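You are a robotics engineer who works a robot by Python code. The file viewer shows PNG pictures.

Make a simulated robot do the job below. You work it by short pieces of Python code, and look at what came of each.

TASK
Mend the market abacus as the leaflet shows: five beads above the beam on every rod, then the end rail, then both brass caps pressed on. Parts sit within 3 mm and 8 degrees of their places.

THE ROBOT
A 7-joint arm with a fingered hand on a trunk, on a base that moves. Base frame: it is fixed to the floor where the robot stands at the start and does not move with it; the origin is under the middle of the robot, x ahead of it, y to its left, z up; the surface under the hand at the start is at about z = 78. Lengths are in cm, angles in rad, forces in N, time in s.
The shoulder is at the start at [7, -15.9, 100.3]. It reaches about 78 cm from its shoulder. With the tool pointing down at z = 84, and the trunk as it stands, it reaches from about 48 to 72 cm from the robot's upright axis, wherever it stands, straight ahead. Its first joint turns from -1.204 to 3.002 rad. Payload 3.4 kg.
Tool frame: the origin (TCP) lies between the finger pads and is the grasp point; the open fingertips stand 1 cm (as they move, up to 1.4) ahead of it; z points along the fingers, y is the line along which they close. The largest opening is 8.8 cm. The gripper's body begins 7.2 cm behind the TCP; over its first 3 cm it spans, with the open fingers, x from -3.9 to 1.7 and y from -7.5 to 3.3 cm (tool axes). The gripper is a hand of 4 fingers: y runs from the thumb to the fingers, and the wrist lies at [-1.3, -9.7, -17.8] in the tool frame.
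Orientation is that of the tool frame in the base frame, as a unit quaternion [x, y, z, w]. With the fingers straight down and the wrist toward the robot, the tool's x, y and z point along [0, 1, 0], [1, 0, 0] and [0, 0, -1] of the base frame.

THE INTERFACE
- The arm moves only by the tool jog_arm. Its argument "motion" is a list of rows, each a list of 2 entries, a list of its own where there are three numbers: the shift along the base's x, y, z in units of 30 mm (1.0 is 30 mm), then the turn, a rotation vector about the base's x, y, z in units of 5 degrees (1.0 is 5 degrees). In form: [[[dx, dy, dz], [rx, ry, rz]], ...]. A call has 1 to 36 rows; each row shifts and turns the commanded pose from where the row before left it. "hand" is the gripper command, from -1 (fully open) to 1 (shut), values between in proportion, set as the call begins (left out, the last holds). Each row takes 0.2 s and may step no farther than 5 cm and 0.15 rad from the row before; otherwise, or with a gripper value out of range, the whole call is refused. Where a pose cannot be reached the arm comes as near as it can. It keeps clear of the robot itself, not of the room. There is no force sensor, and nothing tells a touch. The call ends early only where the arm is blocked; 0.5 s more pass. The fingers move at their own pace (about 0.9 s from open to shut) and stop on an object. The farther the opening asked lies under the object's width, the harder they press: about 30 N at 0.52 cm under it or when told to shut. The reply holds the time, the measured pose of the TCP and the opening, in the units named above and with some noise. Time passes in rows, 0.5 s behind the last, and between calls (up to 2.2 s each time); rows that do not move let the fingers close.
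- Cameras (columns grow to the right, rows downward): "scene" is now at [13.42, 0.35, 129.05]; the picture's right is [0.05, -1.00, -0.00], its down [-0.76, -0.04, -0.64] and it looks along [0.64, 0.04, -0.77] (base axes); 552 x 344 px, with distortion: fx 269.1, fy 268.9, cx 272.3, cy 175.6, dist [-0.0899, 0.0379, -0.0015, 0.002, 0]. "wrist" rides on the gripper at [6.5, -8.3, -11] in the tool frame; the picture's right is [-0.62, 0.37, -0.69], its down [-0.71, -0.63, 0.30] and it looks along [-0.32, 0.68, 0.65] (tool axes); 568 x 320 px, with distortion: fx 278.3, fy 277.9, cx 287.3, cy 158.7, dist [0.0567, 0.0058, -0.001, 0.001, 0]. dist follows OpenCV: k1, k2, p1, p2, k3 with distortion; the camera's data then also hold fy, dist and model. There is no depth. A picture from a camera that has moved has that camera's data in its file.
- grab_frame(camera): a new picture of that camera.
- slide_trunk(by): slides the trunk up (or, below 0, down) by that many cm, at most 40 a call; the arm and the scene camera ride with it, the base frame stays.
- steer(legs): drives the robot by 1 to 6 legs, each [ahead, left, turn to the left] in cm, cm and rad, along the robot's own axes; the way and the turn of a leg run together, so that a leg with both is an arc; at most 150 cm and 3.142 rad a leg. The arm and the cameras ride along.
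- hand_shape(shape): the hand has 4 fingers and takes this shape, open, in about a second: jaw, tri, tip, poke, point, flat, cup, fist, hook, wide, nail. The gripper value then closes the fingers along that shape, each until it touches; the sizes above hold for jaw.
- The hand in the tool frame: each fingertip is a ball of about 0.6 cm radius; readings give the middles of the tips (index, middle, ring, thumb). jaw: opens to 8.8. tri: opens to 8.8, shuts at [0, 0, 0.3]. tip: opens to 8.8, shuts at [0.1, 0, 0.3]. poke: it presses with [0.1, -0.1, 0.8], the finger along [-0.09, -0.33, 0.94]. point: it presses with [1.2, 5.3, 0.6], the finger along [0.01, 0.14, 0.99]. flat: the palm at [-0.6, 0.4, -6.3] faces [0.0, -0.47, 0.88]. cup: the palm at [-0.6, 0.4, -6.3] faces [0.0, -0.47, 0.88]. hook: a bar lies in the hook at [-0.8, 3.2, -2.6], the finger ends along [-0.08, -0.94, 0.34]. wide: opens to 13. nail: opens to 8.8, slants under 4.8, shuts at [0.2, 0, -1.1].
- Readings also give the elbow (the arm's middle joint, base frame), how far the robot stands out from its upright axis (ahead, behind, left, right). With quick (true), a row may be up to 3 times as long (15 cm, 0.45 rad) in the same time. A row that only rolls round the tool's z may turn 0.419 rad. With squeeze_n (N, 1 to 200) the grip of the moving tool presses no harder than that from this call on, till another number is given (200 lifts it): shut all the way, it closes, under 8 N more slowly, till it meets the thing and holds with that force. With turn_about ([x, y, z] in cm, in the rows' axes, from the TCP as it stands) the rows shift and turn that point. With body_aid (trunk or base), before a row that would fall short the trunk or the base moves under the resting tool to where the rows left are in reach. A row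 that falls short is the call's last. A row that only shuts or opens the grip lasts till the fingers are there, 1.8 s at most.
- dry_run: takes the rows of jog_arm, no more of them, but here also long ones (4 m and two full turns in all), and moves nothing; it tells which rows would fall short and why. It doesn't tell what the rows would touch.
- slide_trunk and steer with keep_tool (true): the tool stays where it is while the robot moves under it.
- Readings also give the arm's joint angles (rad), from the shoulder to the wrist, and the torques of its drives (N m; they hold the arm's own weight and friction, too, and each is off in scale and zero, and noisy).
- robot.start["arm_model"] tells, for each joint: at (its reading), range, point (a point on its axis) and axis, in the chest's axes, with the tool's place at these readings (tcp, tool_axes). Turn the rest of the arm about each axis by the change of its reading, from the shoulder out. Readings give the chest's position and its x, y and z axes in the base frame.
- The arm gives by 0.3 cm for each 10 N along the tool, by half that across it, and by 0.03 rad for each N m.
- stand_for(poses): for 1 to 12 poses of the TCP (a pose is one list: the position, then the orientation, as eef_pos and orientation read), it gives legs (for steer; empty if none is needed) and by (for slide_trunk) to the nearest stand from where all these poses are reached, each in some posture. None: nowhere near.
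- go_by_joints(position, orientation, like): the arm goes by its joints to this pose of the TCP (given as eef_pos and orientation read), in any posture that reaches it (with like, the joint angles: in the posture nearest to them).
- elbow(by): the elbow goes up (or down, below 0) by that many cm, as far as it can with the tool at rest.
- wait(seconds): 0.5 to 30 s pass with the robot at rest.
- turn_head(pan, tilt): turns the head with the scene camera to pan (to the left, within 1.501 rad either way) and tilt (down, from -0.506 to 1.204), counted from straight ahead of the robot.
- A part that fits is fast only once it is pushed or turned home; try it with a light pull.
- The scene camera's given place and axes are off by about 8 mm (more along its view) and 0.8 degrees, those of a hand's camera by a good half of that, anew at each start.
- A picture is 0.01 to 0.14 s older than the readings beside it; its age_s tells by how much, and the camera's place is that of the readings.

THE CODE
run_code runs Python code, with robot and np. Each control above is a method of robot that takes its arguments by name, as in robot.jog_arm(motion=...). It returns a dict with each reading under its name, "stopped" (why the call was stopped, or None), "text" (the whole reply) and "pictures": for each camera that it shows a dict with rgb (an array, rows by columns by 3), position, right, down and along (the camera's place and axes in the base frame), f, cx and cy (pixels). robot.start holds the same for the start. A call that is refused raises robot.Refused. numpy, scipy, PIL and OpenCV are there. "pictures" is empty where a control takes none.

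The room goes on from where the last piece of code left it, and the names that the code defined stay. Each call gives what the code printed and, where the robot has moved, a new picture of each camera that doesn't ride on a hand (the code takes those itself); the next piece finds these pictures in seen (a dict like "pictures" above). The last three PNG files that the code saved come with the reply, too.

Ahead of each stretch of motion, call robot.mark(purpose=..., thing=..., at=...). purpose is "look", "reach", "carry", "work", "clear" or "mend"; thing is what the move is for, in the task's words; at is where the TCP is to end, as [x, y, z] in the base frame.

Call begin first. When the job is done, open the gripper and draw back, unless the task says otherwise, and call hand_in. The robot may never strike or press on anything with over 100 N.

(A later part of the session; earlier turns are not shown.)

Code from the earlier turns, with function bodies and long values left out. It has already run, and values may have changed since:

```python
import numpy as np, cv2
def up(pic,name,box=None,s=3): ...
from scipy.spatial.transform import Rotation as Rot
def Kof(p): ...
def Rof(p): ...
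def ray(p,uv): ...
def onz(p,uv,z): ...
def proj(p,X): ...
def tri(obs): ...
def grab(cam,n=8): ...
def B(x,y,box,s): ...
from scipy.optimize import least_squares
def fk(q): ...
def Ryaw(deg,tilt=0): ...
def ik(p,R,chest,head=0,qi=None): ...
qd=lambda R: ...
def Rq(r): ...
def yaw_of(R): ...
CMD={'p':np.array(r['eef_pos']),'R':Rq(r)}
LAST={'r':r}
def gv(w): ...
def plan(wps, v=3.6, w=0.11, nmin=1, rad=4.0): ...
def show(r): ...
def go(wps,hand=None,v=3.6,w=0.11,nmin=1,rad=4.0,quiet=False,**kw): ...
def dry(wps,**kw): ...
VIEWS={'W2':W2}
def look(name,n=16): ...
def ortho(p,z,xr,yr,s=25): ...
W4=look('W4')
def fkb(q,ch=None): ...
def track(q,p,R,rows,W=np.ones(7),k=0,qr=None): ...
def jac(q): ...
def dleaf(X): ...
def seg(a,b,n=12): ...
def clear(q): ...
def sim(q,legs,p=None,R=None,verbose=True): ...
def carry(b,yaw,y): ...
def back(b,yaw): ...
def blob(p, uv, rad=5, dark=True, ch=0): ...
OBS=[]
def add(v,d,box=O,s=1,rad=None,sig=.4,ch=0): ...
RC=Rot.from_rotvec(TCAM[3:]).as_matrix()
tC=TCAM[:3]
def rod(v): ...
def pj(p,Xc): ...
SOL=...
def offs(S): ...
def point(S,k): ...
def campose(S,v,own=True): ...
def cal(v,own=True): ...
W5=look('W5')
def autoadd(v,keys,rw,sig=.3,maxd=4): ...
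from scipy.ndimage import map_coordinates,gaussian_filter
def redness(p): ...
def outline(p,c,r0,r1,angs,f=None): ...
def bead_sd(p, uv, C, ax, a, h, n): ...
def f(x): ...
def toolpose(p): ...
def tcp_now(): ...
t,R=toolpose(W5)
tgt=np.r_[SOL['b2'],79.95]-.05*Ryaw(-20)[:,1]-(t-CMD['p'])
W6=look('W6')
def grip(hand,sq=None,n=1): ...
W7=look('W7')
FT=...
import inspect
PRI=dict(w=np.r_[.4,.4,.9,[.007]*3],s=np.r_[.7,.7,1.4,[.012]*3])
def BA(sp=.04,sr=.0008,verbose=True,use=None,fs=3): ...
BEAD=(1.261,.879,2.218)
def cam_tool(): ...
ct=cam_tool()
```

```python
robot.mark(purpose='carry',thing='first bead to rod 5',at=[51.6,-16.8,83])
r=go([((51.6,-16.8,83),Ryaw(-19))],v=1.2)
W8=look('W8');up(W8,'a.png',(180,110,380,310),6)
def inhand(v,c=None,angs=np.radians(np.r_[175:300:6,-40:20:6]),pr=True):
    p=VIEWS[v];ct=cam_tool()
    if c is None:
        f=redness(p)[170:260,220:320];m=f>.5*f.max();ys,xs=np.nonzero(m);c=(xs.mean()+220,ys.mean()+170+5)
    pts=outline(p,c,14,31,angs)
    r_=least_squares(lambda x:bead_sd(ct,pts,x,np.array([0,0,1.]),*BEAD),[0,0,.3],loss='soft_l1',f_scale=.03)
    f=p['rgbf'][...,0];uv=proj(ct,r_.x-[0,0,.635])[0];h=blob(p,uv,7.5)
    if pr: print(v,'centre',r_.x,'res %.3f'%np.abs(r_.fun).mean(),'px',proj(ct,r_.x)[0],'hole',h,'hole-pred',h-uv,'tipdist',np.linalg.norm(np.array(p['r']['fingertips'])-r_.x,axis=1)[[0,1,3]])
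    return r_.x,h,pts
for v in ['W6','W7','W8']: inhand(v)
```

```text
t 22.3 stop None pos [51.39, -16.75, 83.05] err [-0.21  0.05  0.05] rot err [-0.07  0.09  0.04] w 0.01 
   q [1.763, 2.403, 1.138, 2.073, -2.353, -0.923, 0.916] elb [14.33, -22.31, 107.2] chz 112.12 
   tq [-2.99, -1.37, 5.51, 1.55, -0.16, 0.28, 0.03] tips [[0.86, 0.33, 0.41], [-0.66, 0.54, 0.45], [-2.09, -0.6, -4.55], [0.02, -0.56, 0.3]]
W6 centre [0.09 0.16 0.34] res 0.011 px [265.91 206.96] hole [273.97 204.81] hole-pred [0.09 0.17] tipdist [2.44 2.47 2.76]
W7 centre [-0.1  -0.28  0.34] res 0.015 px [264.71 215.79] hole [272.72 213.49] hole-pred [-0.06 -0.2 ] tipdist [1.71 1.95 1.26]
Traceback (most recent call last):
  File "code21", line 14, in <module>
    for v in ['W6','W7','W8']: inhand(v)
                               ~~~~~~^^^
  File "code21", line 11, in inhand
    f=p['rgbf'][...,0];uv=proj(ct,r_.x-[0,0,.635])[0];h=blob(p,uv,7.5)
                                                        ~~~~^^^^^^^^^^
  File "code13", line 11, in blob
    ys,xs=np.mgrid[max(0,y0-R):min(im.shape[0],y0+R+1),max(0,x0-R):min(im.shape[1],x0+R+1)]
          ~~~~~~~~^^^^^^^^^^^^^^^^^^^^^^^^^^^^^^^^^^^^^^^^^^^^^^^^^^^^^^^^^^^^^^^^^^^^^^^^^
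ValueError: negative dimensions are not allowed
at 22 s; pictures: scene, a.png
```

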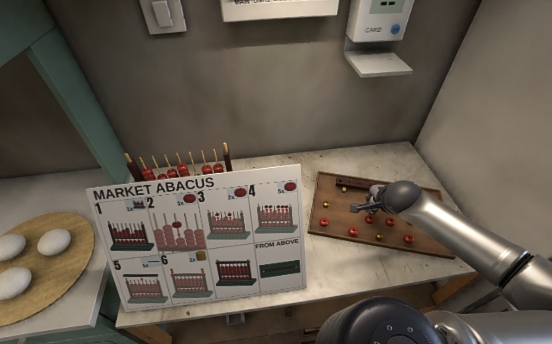

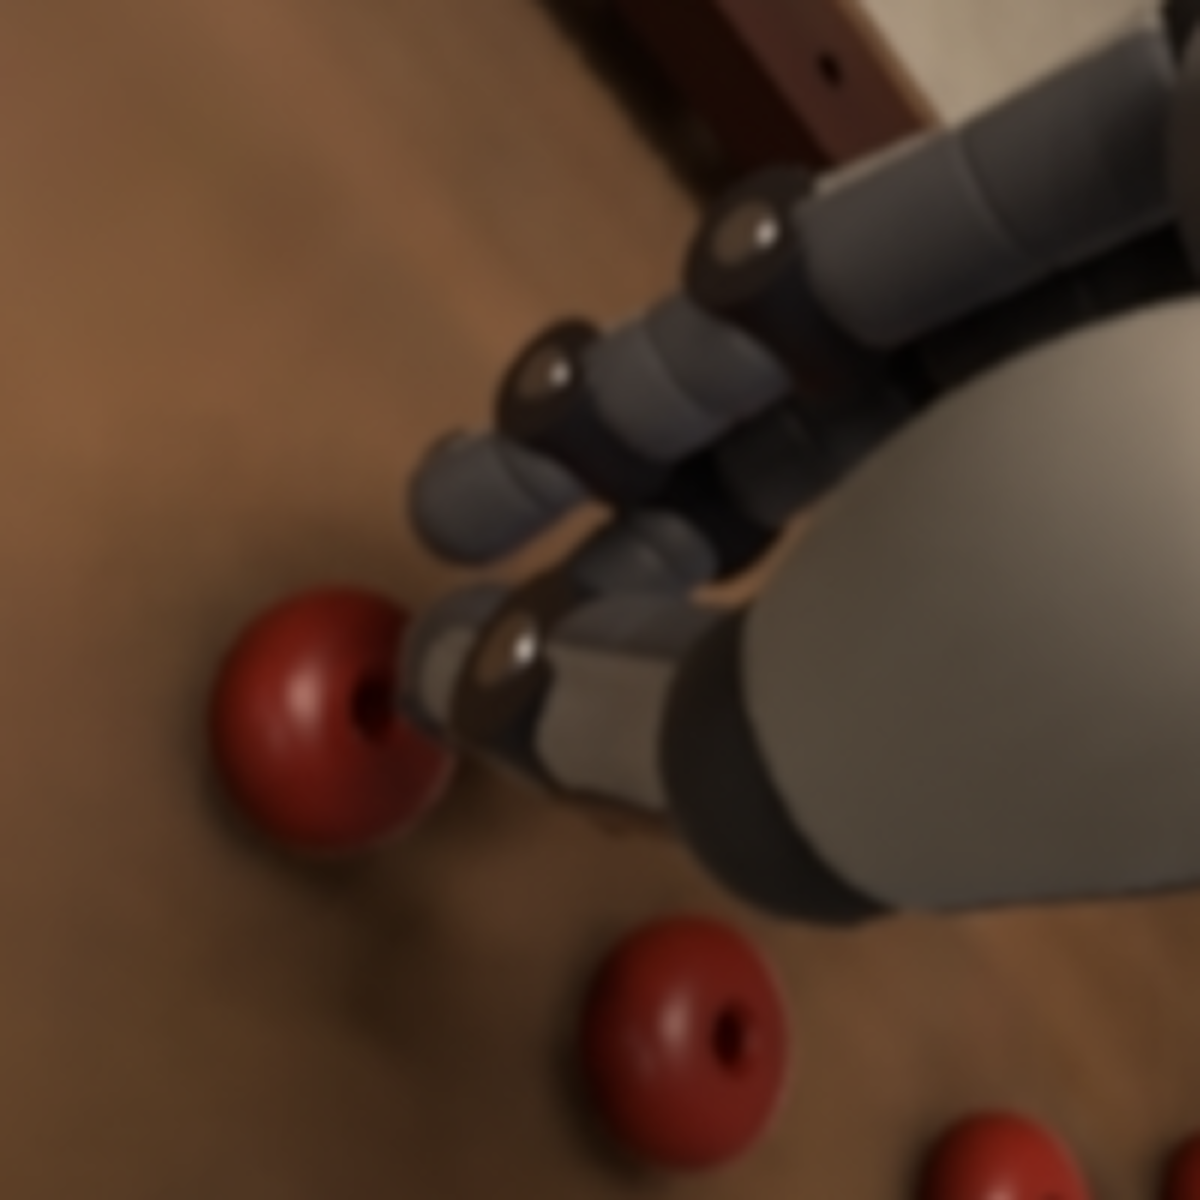

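```python
PRI_W2=[1.1,.15]
_old=PRI['w'].copy()
# the contact of the tips on the bead gives the camera's depth offset: put it in as a prior
WM=np.array([0,0,1.1,0,0,0])
src=open(inspect.getsourcefile(BA)).read() if False else None
def BA(sp=.05,sr=.0008,verbose=True,use=None,fs=2.5):
    ob=[o for o in OBS if use is None or use(o)]
    vs=sorted({o[0] for o in ob})
    for v in vs: SOL.setdefault('n'+v,np.zeros(6))
    keys=[k for k in SOL if k[0]!='n' or k[1:] in vs];sz=[len(SOL[k]) for k in keys];ix=np.r_[0,np.cumsum(sz)]
    un=lambda x:{k:x[ix[i]:ix[i+1]] for i,k in enumerate(keys)}
    by={v:[o for o in ob if o[0]==v] for v in vs}
    def res(x,det=False):
        S=un(x);out=[];D={};pc={}
        for v in vs:
            R,t=campose(S,v)
            for o in by[v]:
                if o[1] not in pc: pc[o[1]]=point(S,o[1])
            X=np.array([pc[o[1]] for o in by[v]]);e=pj(VIEWS[v],(X-t)@R)-np.array([o[2] for o in by[v]]);D[v]=e
            out.append((e/np.array([o[3] for o in by[v]])[:,None]).ravel());f=1 if v[0]=='W' else fs
            out.append(S['n'+v]/(f*np.r_[[sp]*3,[sr]*3]))
        R=RC@rod(S['w'][3:]);t=tC+RC@S['w'][:3]
        e=pj(W4,(np.array([f[0] for f in FT])-t)@R)-np.array([f[1] for f in FT]);D['FT']=e;out.append((e/np.array([f[2] for f in FT])[:,None]).ravel())
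        out+=[(S['w']-WM)/PRI['w'],S['s']/PRI['s'],S['pre']/[.3,.3,.004]]
        return D if det else np.concatenate(out)
    r_=least_squares(res,np.concatenate([SOL[k] for k in keys]),loss='soft_l1',f_scale=2,x_scale='jac',max_nfev=25);SOL.update(un(r_.x))
    sd=un(np.sqrt(np.diag(np.linalg.pinv(r_.jac.T@r_.jac))))
    D=res(r_.x,True)
    print('cost',round(r_.cost,1),len(r_.fun)-len(r_.x))
    for k in keys:
        if k[0]!='n' and (verbose or k in('w','bz','ab','sp')): print(k,np.round(SOL[k],3).tolist(),'+-',np.round(sd[k],3).tolist())
    if verbose:
        for v in D: print(v,'rms %.2f'%np.sqrt((D[v]**2).mean()),'max %.2f'%np.abs(D[v]).max(),np.round(SOL['n'+v]*[1,1,1,100,100,100],2) if v!='FT' else D[v].ravel())
    return D
PRI['w'][2]=.12
print(autoadd('W8',['h0'],.42),autoadd('W8',['h1','h2','h3'],.25))
add('W8',dict(b3=(729,1038)),(180,110),6,None,.5)
OBS[:]=[o for o in OBS if not(o[0]=='W7' and o[1]=='b3')]
D=BA(verbose=False)
inhand('W7')
p=cal('W8');pts=outline(p,B(338,720,(180,110),6),15,28,np.radians(np.r_[50:305:6]))
r_=least_squares(lambda x:bead_sd(p,pts,np.r_[x,SOL['bz']-.635],np.array([0,0,1.]),*BEAD),SOL['b2'],loss='soft_l1',f_scale=.03);bnew=r_.x;print(bnew,SOL['b2'],np.abs(r_.fun).mean())
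tgt=np.r_[bnew,79.5]-.05*Ryaw(-20)[:,1]
robot.mark(purpose='mend',thing='first bead',at=tgt.tolist())
r=go([(tgt+[0,0,2.2],Ryaw(-20)),(tgt,Ryaw(-20))],v=.8,rad=1,hand=gv(3.7))
W9=look('W9');print(toolpose(W9)[0]);up(W9,'a.png',(180,110,380,310),6);inhand('W9',None,np.radians(np.r_[0:360:10]));
```

```text
{'h0': ([250.7, 25.8], [1.1, 0.2])} {'h1': ([273.9, 59.0], [0.9, 0.1]), 'h2': ([296.7, 91.4], [0.8, 0.1]), 'h3': ([317.8, 121.1], [0.7, 0.1])}
cost 35.9 230
w [0.402, 0.282, 0.984, -0.003, -0.001, -0.006] +- [0.053, 0.044, 0.117, 0.002, 0.003, 0.002]
ab [65.324, 30.75, 98.843, -0.019, 1.505] +- [0.125, 0.07, 0.13, 0.004, 0.049]
sp [3.006, 11.819] +- [0.006, 0.023]
bz [79.999] +- [0.106]
W7 centre [-0.22 -0.08  0.57] res 0.015 px [264.7 215.8] hole [272.72 213.49] hole-pred [-0.06 -0.23] tipdist [1.63 1.74 1.51]
[ 51.06 -17.42] [ 51.51 -17.36] 0.00903915373223943
t 24.1 stop None pos [51.0, -17.28, 79.6] err [-0.01  0.12  0.1 ] rot err [0.09 0.07 0.05] w 3.52 
   q [1.805, 2.405, 1.016, 2.018, -2.447, -0.85, 0.963] elb [14.38, -21.97, 106.25] chz 112.13 
   tq [-2.37, -2.53, 4.3, 1.57, 0.0, 0.26, 0.0] tips [[0.86, 2.36, 0.43], [-0.73, 2.54, 0.3], [-2.09, -0.6, -4.55], [-0.02, -2.46, 0.29]]
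[ 50.84 -17.39  79.55]
W9 centre [0.11 0.18 0.2 ] res 0.013 px [267.28 206.54] hole [275.39 204.39] hole-pred [-0.14  0.21] tipdist [2.32 2.51 2.64]
at 24 s; pictures: scene, a.png
```

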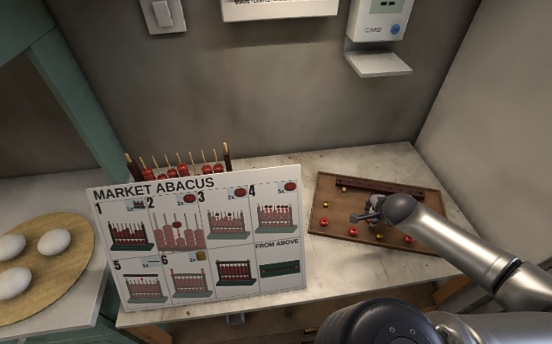

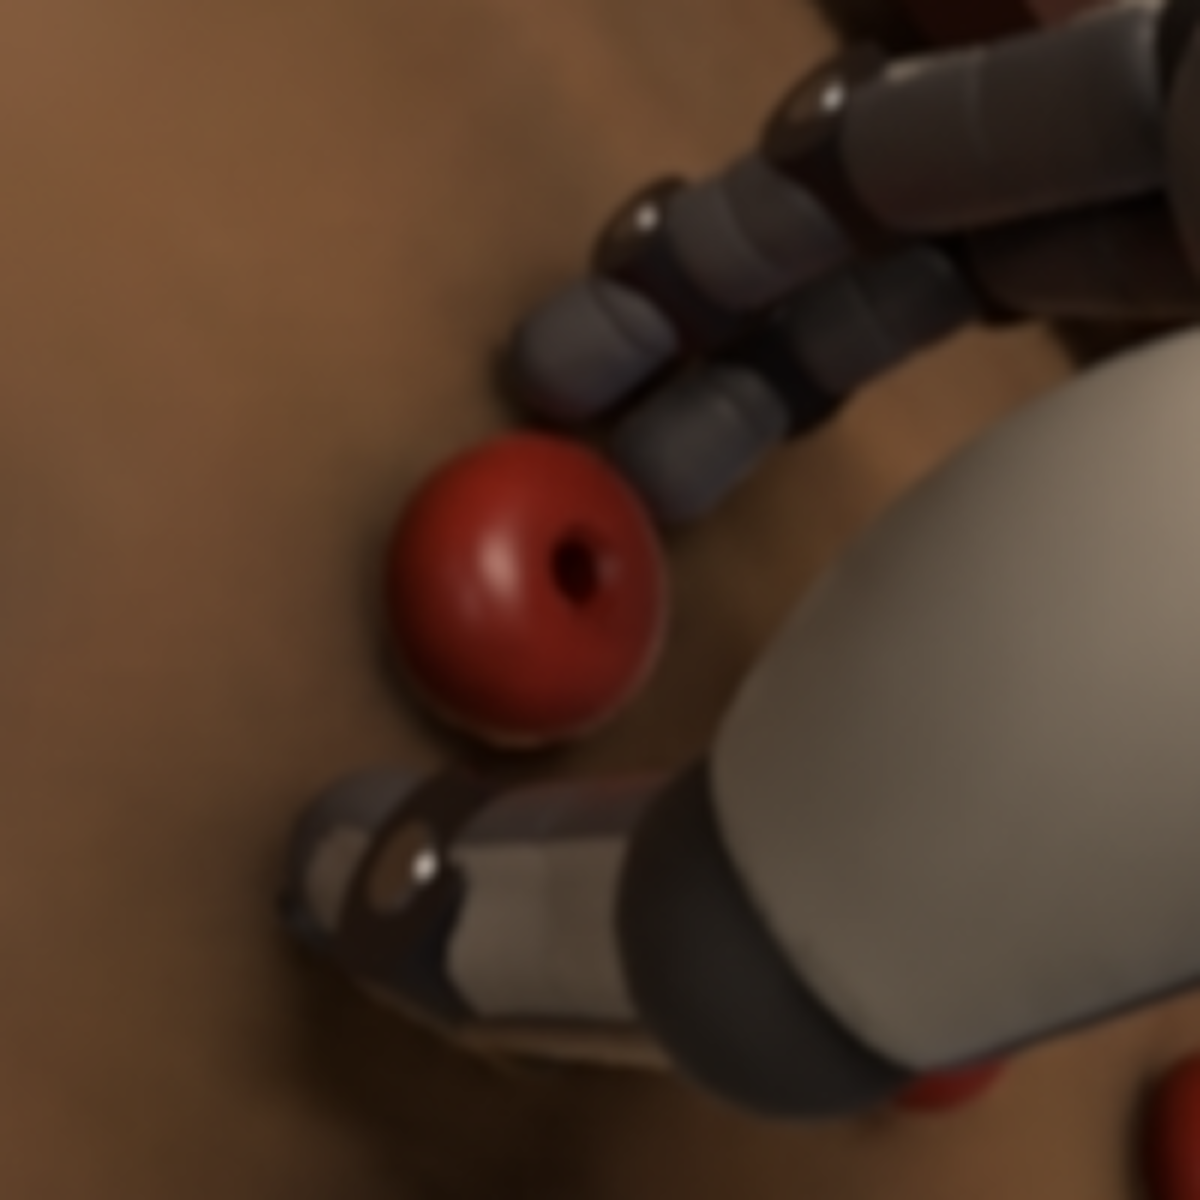

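```python
r=grip(1,8)
W10=look('W10');print(toolpose(W10)[0]);up(W10,'a.png',(180,110,380,310),6);inhand('W10');
```

```text
t 24.9 stop None pos [51.06, -17.29, 79.75] err [0.05 0.11 0.25] rot err [ 0.23 -0.12  0.05] w 1.37 
   q [1.806, 2.403, 1.018, 2.018, -2.447, -0.85, 0.963] elb [14.38, -21.97, 106.25] chz 112.13 
   tq [-3.27, -1.58, 3.63, 1.43, 0.16, -0.13, -0.05] tips [[0.8, 1.37, 0.56], [-0.69, 1.58, 0.4], [-2.09, -0.6, -4.55], [0.05, -1.75, 0.37]]
[ 50.78 -17.41  79.55]
W10 centre [0.02 0.03 0.27] res 0.010 px [266.41 210.15] hole [274.49 207.91] hole-pred [-0.16  0.03] tipdist [1.58 1.71 1.78]
at 25 s; pictures: scene, a.png
```

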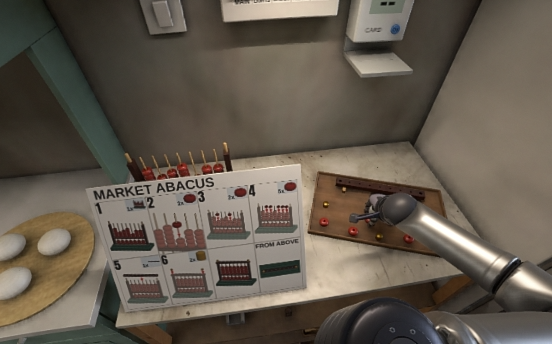

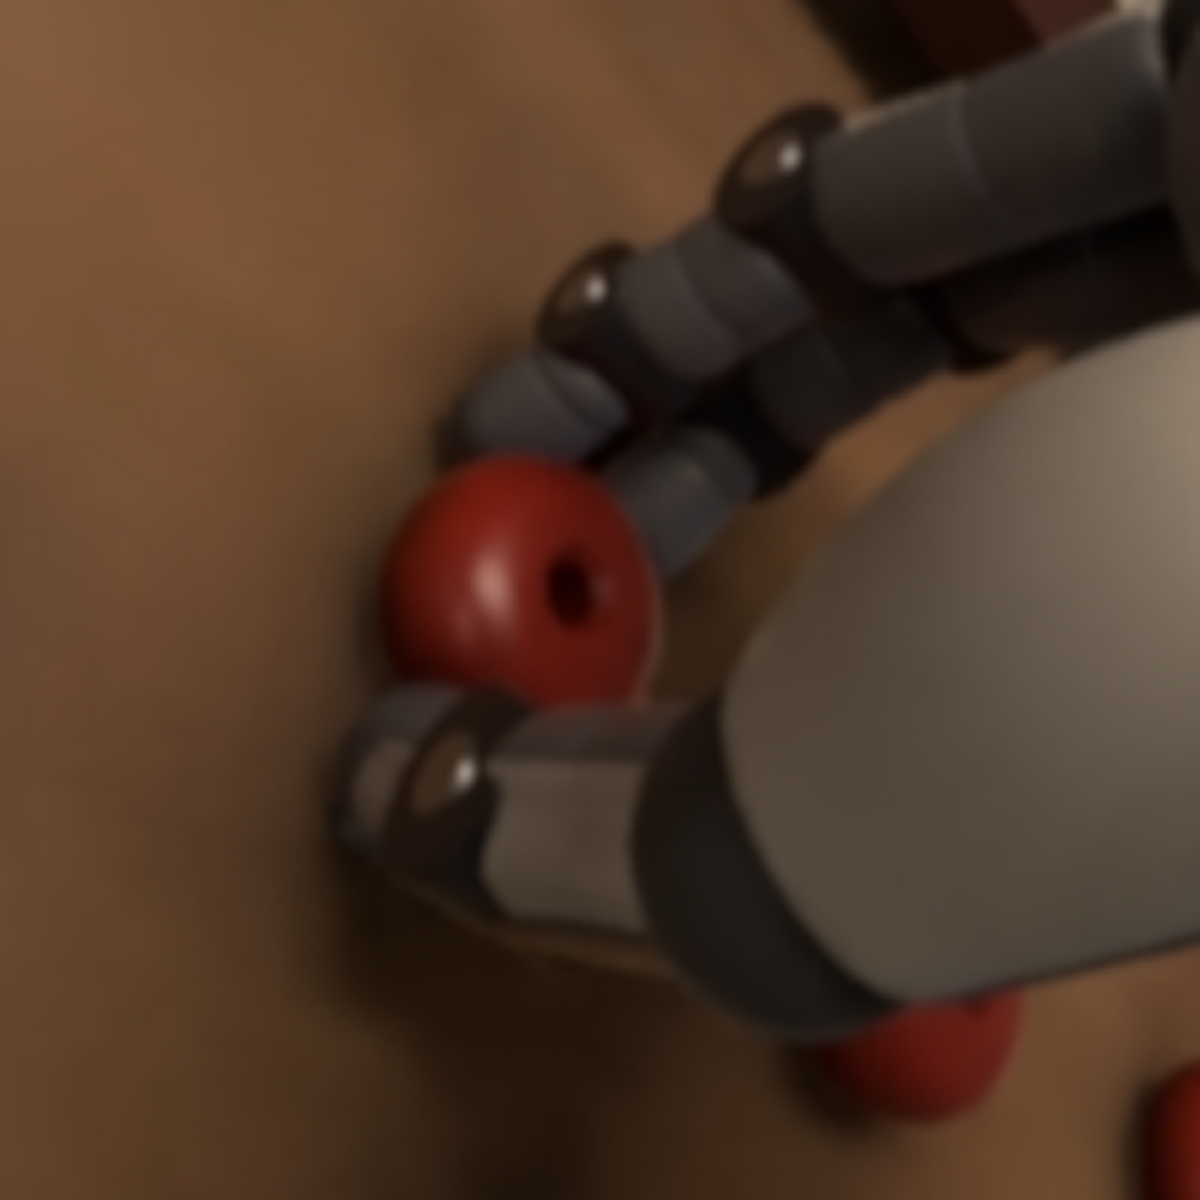

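```python
robot.mark(purpose='carry',thing='first bead to rod 5',at=[51.2,-17.2,82.5])
r=go([((51.2,-17.2,82.5),Ryaw(-19))],v=.9)
W11=look('W11');up(W11,'a.png',(180,110,380,310),6);inhand('W11');
```

```text
t 26.7 stop None pos [51.22, -17.19, 82.54] err [0.02 0.01 0.04] rot err [ 0.09  0.07 -0.12] w 1.72 
   q [1.756, 2.41, 1.124, 2.066, -2.363, -0.901, 0.918] elb [13.89, -22.47, 107.22] chz 112.12 
   tq [-2.86, -2.26, 5.76, 1.1, -0.14, 0.27, 0.0] tips [[0.67, 1.17, 0.25], [-0.64, 1.54, 0.25], [-2.09, -0.47, -5.35], [0.06, -1.55, 0.19]]
W11 centre [-0.2   0.    0.16] res 0.007 px [270.31 213.03] hole [278.49 210.37] hole-pred [-0.2  -0.48] tipdist [1.46 1.6  1.57]
at 27 s; pictures: scene, a.png
```

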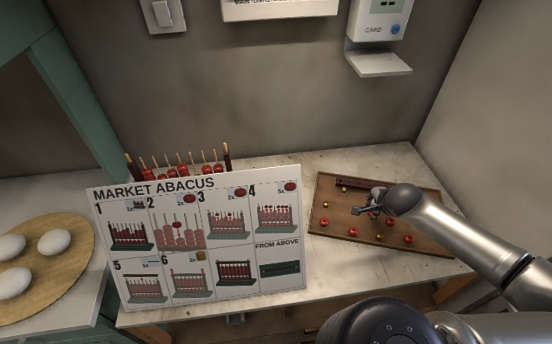

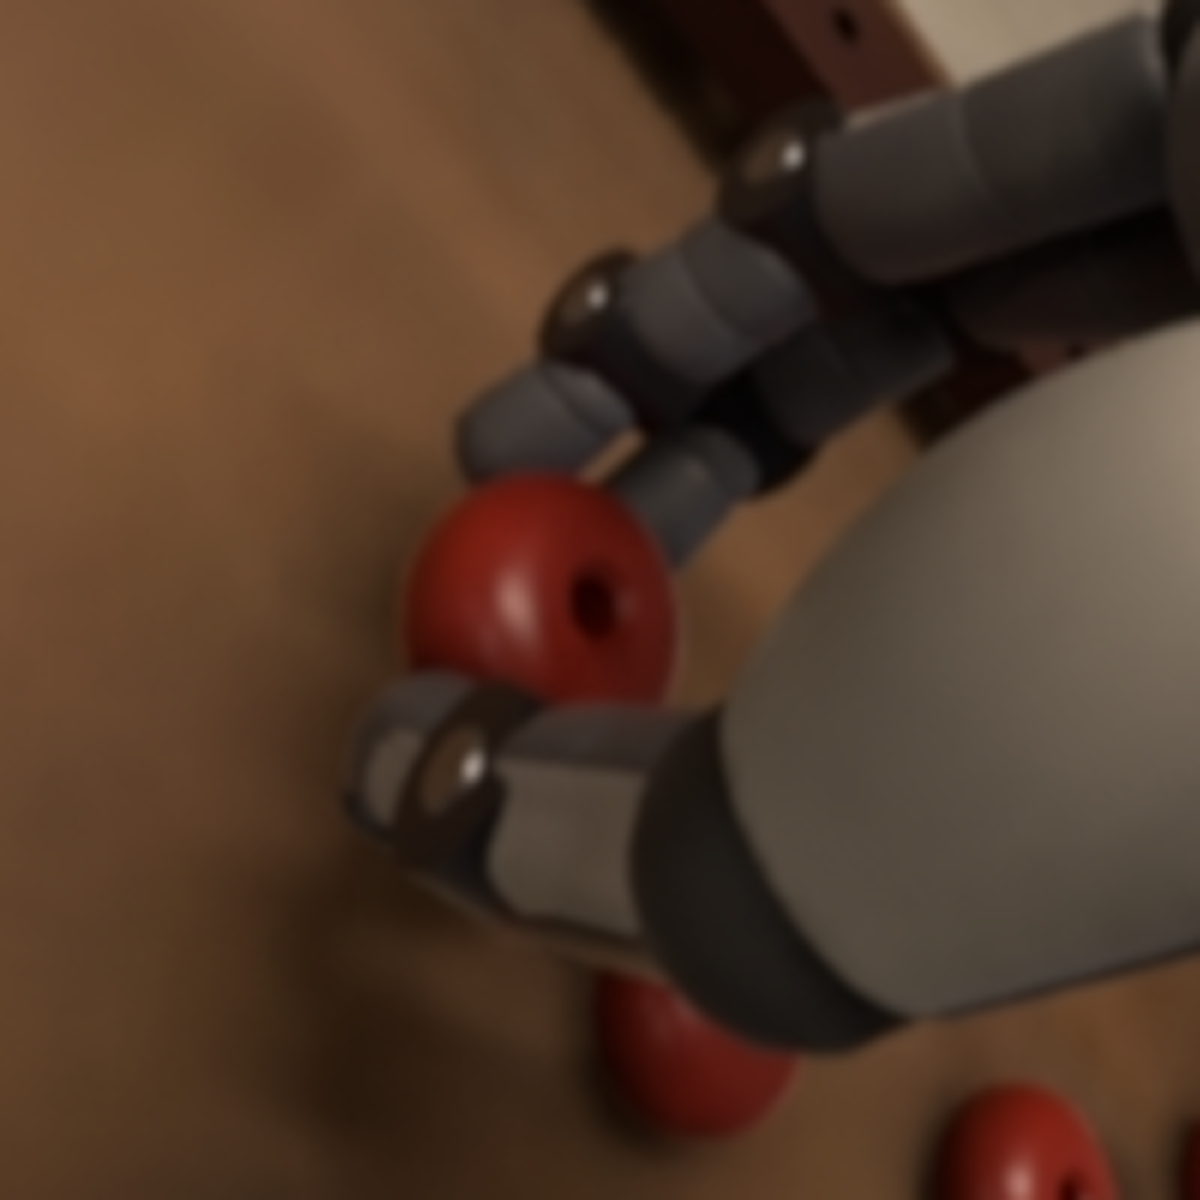

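```python
wps=[((53,-16,93),Ryaw(-15)),((62.5,-4,104),Ryaw(-5)),((65,14,105.5),Ryaw(0)),((65,24.5,104),Ryaw(0))]
sim(np.array(r['joint angles']),[wps])
robot.mark(purpose='carry',thing='first bead to rod 5',at=[65,24.5,104])
r=go(wps,rad=8)
W12=look('W12');up(W12,'a.png',None,3);inhand('W12')
p=cal('W12')
for k in ['r%d'%i for i in range(9)]: print(k,proj(p,point(SOL,k))[0]*3+1)
```

```text
-> [ 65.   24.5 104. ] 0 q [ 1.67  1.02  1.73  1.61 -2.11 -1.58  1.16] elb [ 43.45  -2.62 114.51] clr [8.52 7.87 8.21 5.32 8.34] lim 0.16 err 0.00 dq 0.12
t 31.5 stop None pos [65.02, 24.37, 103.95] err [ 0.02 -0.13 -0.05] rot err [ 0.   -0.32 -0.32] w 1.57 
   q [1.66, 1.025, 1.745, 1.625, -2.124, -1.585, 1.171] elb [43.35, -2.37, 114.66] chz 112.45 
   tq [10.97, 0.04, 5.89, 0.39, -0.22, 0.08, 0.0] tips [[0.71, 1.23, 0.37], [-0.64, 1.54, 0.25], [-2.24, -0.42, -5.49], [0.06, -1.55, 0.19]]
W12 centre [-0.06 -0.23 -0.15] res 0.006 px [270.71 213.65] hole [278.53 210.04] hole-pred [-0.82 -1.37] tipdist [1.73 1.9  1.37]
r0 [-453.6  -410.67]
r1 [-131.59  -46.44]
r2 [ 90.49 149.07]
r3 [264.99 305.72]
r4 [408.63 436.92]
r5 [530.89 550.32]
r6 [637.57 650.59]
r7 [732.4  740.78]
r8 [857.69 815.06]
at 32 s; pictures: scene, a.png
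```

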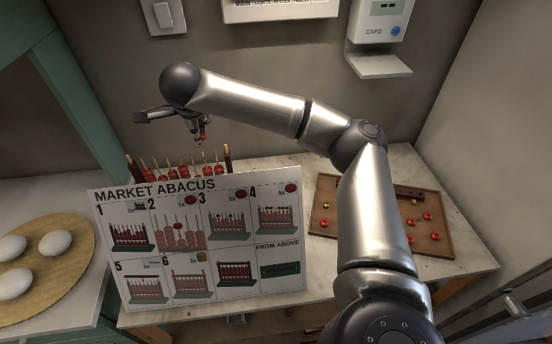

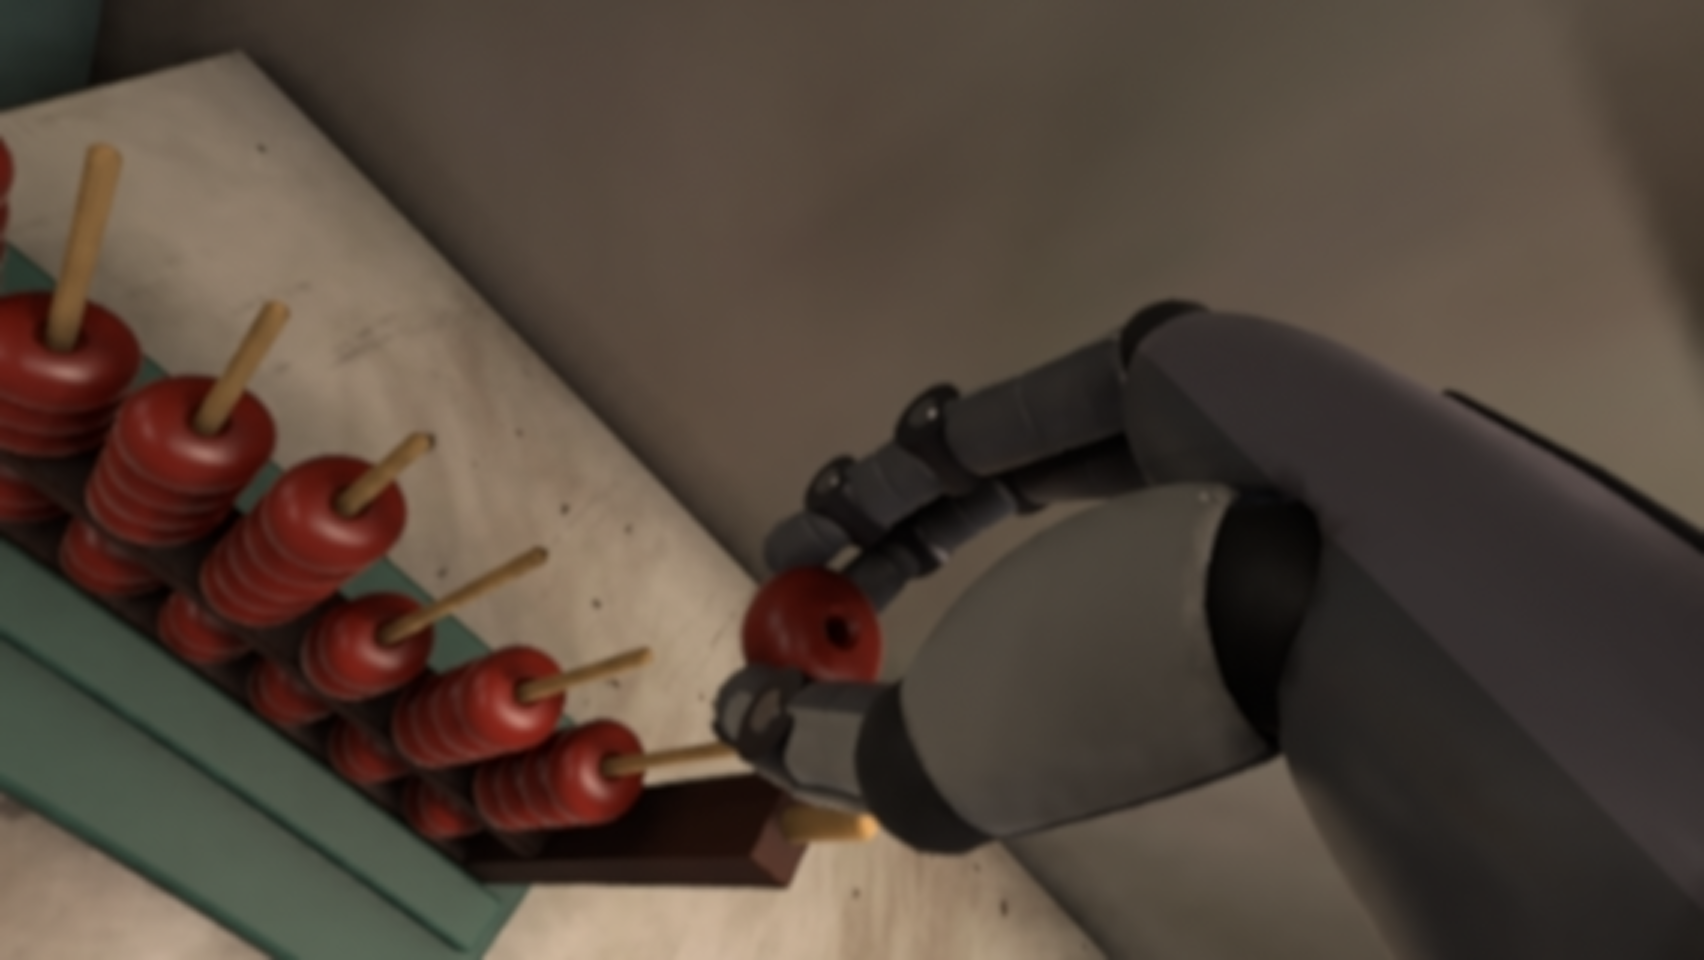

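```python
S12=grab('scene');VIEWS['S12']=S12
def gup(p,name,box,s,g=1.0):
    im=p['rgbf'][box[1]:box[3],box[0]:box[2]];im=np.clip(im*g,0,255).astype(np.uint8);up(im,name,None,s)
W12=look('W12',48)
gup(W12,'a.png',(225,165,315,255),12,1.8)
gup(S12,'b.png',(170,110,240,185),14,1.3)
import matplotlib;matplotlib.use('Agg');import matplotlib.pyplot as plt
fig,ax=plt.subplots(3,4,figsize=(16,10))
for i,(v,c) in enumerate([('W9',(267.3,206.5)),('W11',(270.3,213)),('W12',(270.7,213.6))]):
    for j,a in enumerate(np.radians([190,225,290,5])):
        t=np.arange(14,31,.25)
        for ch,col in enumerate('rgb'): ax[i,j].plot(t,map_coordinates(VIEWS[v]['rgbf'][...,ch],[c[1]+t*np.sin(a),c[0]+t*np.cos(a)],order=3),col)
        ax[i,j].grid();ax[i,j].set_title(v+' %d'%np.degrees(a))
plt.tight_layout();plt.savefig('c.png',dpi=80);plt.close()
```

```text
Traceback (most recent call last):
  File "code26", line 8, in <module>
    import matplotlib;matplotlib.use('Agg');import matplotlib.pyplot as plt
    ^^^^^^^^^^^^^^^^^
ModuleNotFoundError: No module named 'matplotlib'
at 32 s; pictures: a.png, b.png
```

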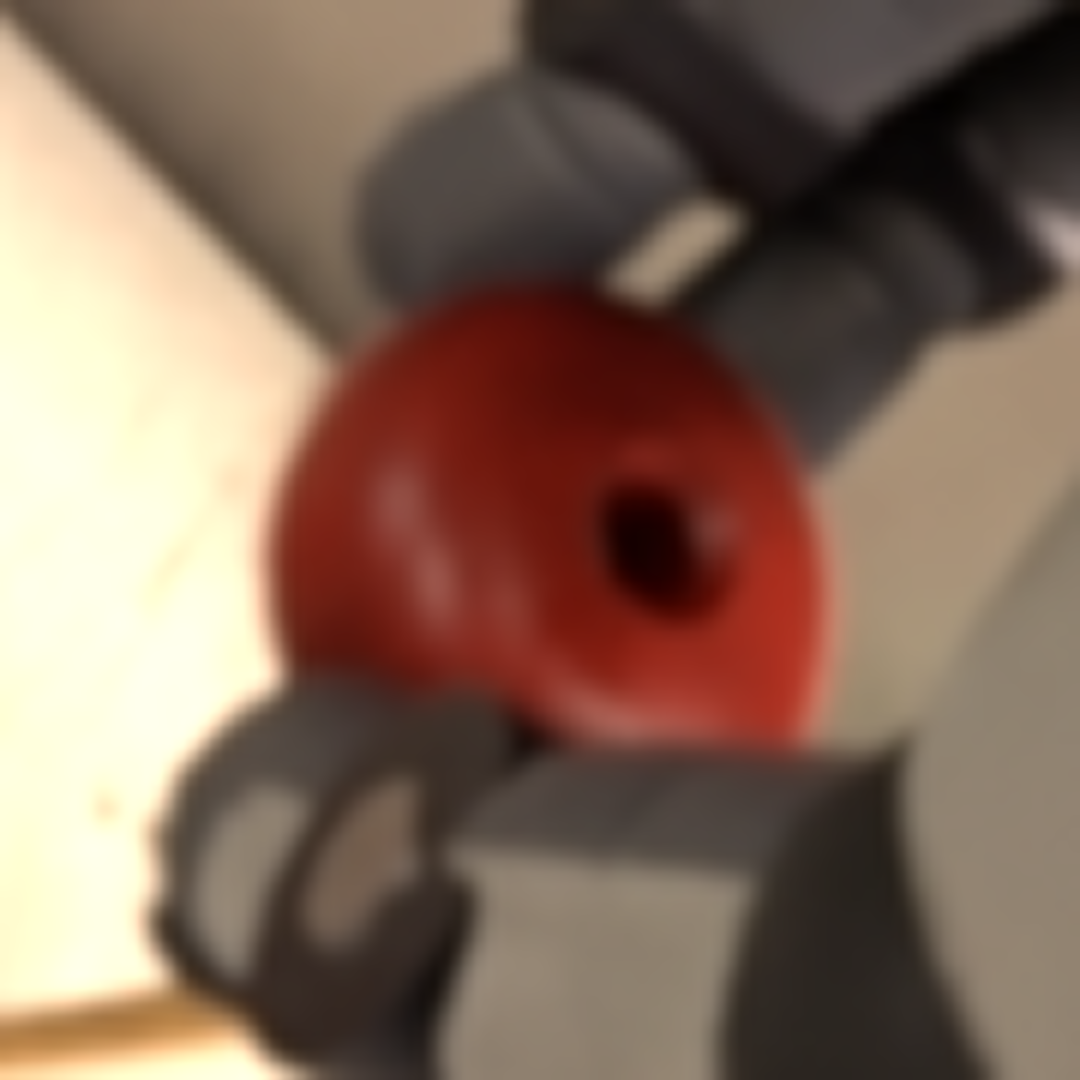

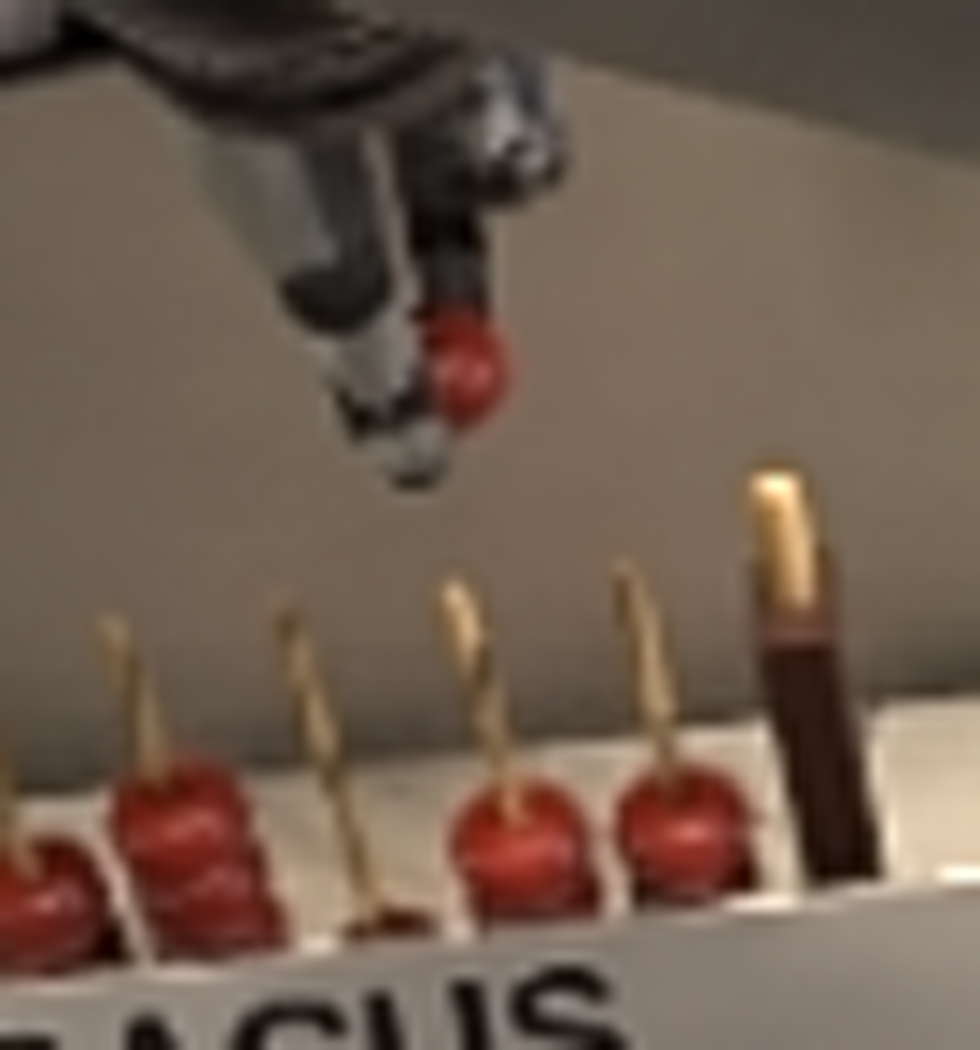

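```python
def edge_pts(p,c,rpred,angs,win=2.5,k=.2):
    f=p['rgbf'][...,1]-k*p['rgbf'][...,0];pts=[];gs=[]
    rpred=np.broadcast_to(rpred,len(angs))
    x0=max(0,int(c[0]-rpred.max()-12));y0=max(0,int(c[1]-rpred.max()-12));f=f[y0:int(c[1]+rpred.max()+12),x0:int(c[0]+rpred.max()+12)]
    for a,rp in zip(angs,rpred):
        t=np.arange(rp-win-2,rp+win+2,.05);x=c[0]+t*np.cos(a);y=c[1]+t*np.sin(a);s=map_coordinates(f,[y-y0,x-x0],order=3,mode='nearest')
        g=np.gradient(gaussian_filter(s,8))/.05;m=np.abs(t-rp)<=win;i=np.argmax(np.where(m,g,-1e9));pts.append((x[i],y[i]));gs.append(g[i])
    return np.array(pts),np.array(gs)
def sil_r(p,C,angs,shape,ax=np.array([0,0,1.])):
    c=proj(p,C)[0];d=np.c_[np.cos(angs),np.sin(angs)];rr=np.full(len(angs),shape[0]*p['f']/np.linalg.norm(C-p['position']))
    for it in range(6):
        e=bead_sd(p,c+d*rr[:,None],C,ax,*shape);e2=bead_sd(p,c+d*(rr[:,None]+.2),C,ax,*shape);rr=rr-np.clip(e/((e2-e)/.2),-6,6)
    return c,rr
A36=np.linspace(0,2*np.pi,48,endpoint=False)
data=[]
for v,k in [('W5','b1'),('W5','b2'),('W4','b0'),('W4','b1'),('W4','b2'),('W4','b3'),('W6','b2'),('W7','b1')]:
    p=cal(v);C=np.r_[SOL[k],SOL['bz']-.635];c,rr=sil_r(p,C,A36,BEAD);pts,gs=edge_pts(p,c,rr,A36);ok=gs>5
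    data.append((p,k,pts[ok]));dr=np.linalg.norm(pts-c,axis=1)-rr
    print(v,k,ok.sum(),'R %.1f'%rr.mean(),np.round(dr[::3],1),np.round(gs[::6]))
def f(x): return np.concatenate([bead_sd(p,pts,np.r_[SOL[k],SOL['bz']-x[3]],np.array([0,0,1.]),x[0],x[1],x[2]) for p,k,pts in data])
r_=least_squares(f,[1.25,.8,2.3,.75],loss='soft_l1',f_scale=.02);print(r_.x.round(3).tolist(),np.abs(r_.fun).mean())
ct=cam_tool();AH=np.radians(np.r_[165:385:5])
for v,C in [('W9',[.11,.18,.2]),('W10',[.02,.03,.27]),('W11',[-.2,0,.16]),('W12',[-.2,0,.1])]:
    C=np.array(C);c,rr=sil_r(ct,C,AH,BEAD);pts,gs=edge_pts(VIEWS[v],c,rr,AH);print(v,np.round((np.linalg.norm(pts-c,axis=1)-rr)[::2],1),np.round(gs[::4]))
    ok=gs>5;r2=least_squares(lambda x:bead_sd(ct,pts[ok],x,np.array([0,0,1.]),*BEAD),C,loss='soft_l1',f_scale=.02);print('   ',r2.x,np.abs(r2.fun).mean())
```

```text
W5 b1 41 R 34.5 [ 0.1  0.1  0.1 -0.1 -0.1 -0.6  0.3  0.6  1.3  1.   0.5  0.5  0.5  0.3  0.3  0.2] [13.  8.  5.  5.  8. 13. 14. 13.]
W5 b2 44 R 20.9 [-0.4 -0.6 -0.4  2.3  2.5 -0.5  0.7  1.3  1.2  0.9  0.7  0.2  0.1  0.1 -0.1 -0.3] [10.  8.  8.  4. 11. 12. 12.  9.]
W4 b0 40 R 21.8 [0.4 0.4 0.7 0.7 0.8 2.5 2.5 0.2 0.7 0.4 0.2 0.3 0.2 0.2 0.2 0.1] [15.  9.  5.  3. 12. 15. 14. 16.]
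W4 b1 37 R 21.9 [ 0.4  0.6  0.3  2.5  0.2  0.2 -0.6  0.   0.4  0.2  0.1  0.5  0.2  0.3  0.3  0.3] [14.  8.  5.  2. 10. 13. 15. 13.]
W4 b2 40 R 16.1 [ 0.3  0.1 -0.1  0.3  2.5 -0.3  0.2  0.7  0.3  0.3  0.2  0.1 -0.  -0.   0.2  0.3] [12.  9.  4.  5. 13. 14. 13. 14.]
W4 b3 48 R 16.3 [ 0.2  0.1  0.1 -0.1 -0.4 -0.3  0.4  0.4  0.3  0.3  0.1  0.2 -0.1 -0.1  0.   0.2] [13. 10.  7.  6. 13. 12. 13. 13.]
W6 b2 26 R 23.0 [-0.5 -0.6 -0.7 -0.3 -0.7 -0.6  0.4  0.9  0.9  0.7  0.4 -0.  -1.4 -1.3 -0.8 -0.9] [ 9.  5.  6.  5.  8. 10.  2.  2.]
W7 b1 42 R 39.7 [ 0.4  0.3  0.4  0.4 -0.3 -0.3  0.5  0.9  1.1  1.1  0.7  0.6  0.5  0.2  0.   0.2] [14.  8.  5.  5.  6. 12. 13. 13.]
[1.271, 0.711, 2.831, 0.675] 0.013240144585485721
W9 [ 0.6  0.8  0.7  0.4  0.3  0.1 -0.  -0.2 -0.4 -0.4 -1.2 -1.9  2.5 -0.6  2.5 -0.8 -0.8 -0.9 -0.6 -0.2 -0.3 -0.2] [ 6.  8. 10. 12. 10.  4.  2.  3.  4.  6.  8.]
    [0.13 0.1  0.16] 0.0037302484112319363
W10 [ 0.4  0.4  0.5  0.5  0.4  0.2  0.1 -0.4 -1.5  2.5 -0.2 -0.1  0.4  2.5 -0.1  0.1  0.  -0.2 -0.4 -0.3 -0.4 -0.2] [ 6.  8.  9. 10.  3.  6.  6.  4.  9.  8.  9.]
    [0.04 0.01 0.26] 0.012723563864568353
W11 [ 0.2  0.2 -0.1 -0.1 -0.1 -0.2 -0.1 -0.2  2.5  0.1 -0.2 -0.  -0.1  2.5  0.3  0.1 -0.2 -0.4 -0.1 -0.  -0.1  0. ] [ 9.  8.  9.  9.  4.  8. 15.  9.  8. 11. 14.]
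    [-0.22  0.03  0.19] 0.013041162258255922
W12 [ 0.9  1.   1.2  1.1  0.8  0.6  0.1  0.  -0.2  0.3  0.1  0.1  0.1 -0.3 -0.1 -0.5 -0.5 -0.4 -0.   0.   0.1  0. ] [35. 31. 28. 11.  7.  6. 21.  7.  6. 18. 18.]
    [-0.09 -0.17 -0.08] 0.009826276421184228
at 32 s; pictures: none, as the robot has not moved
```

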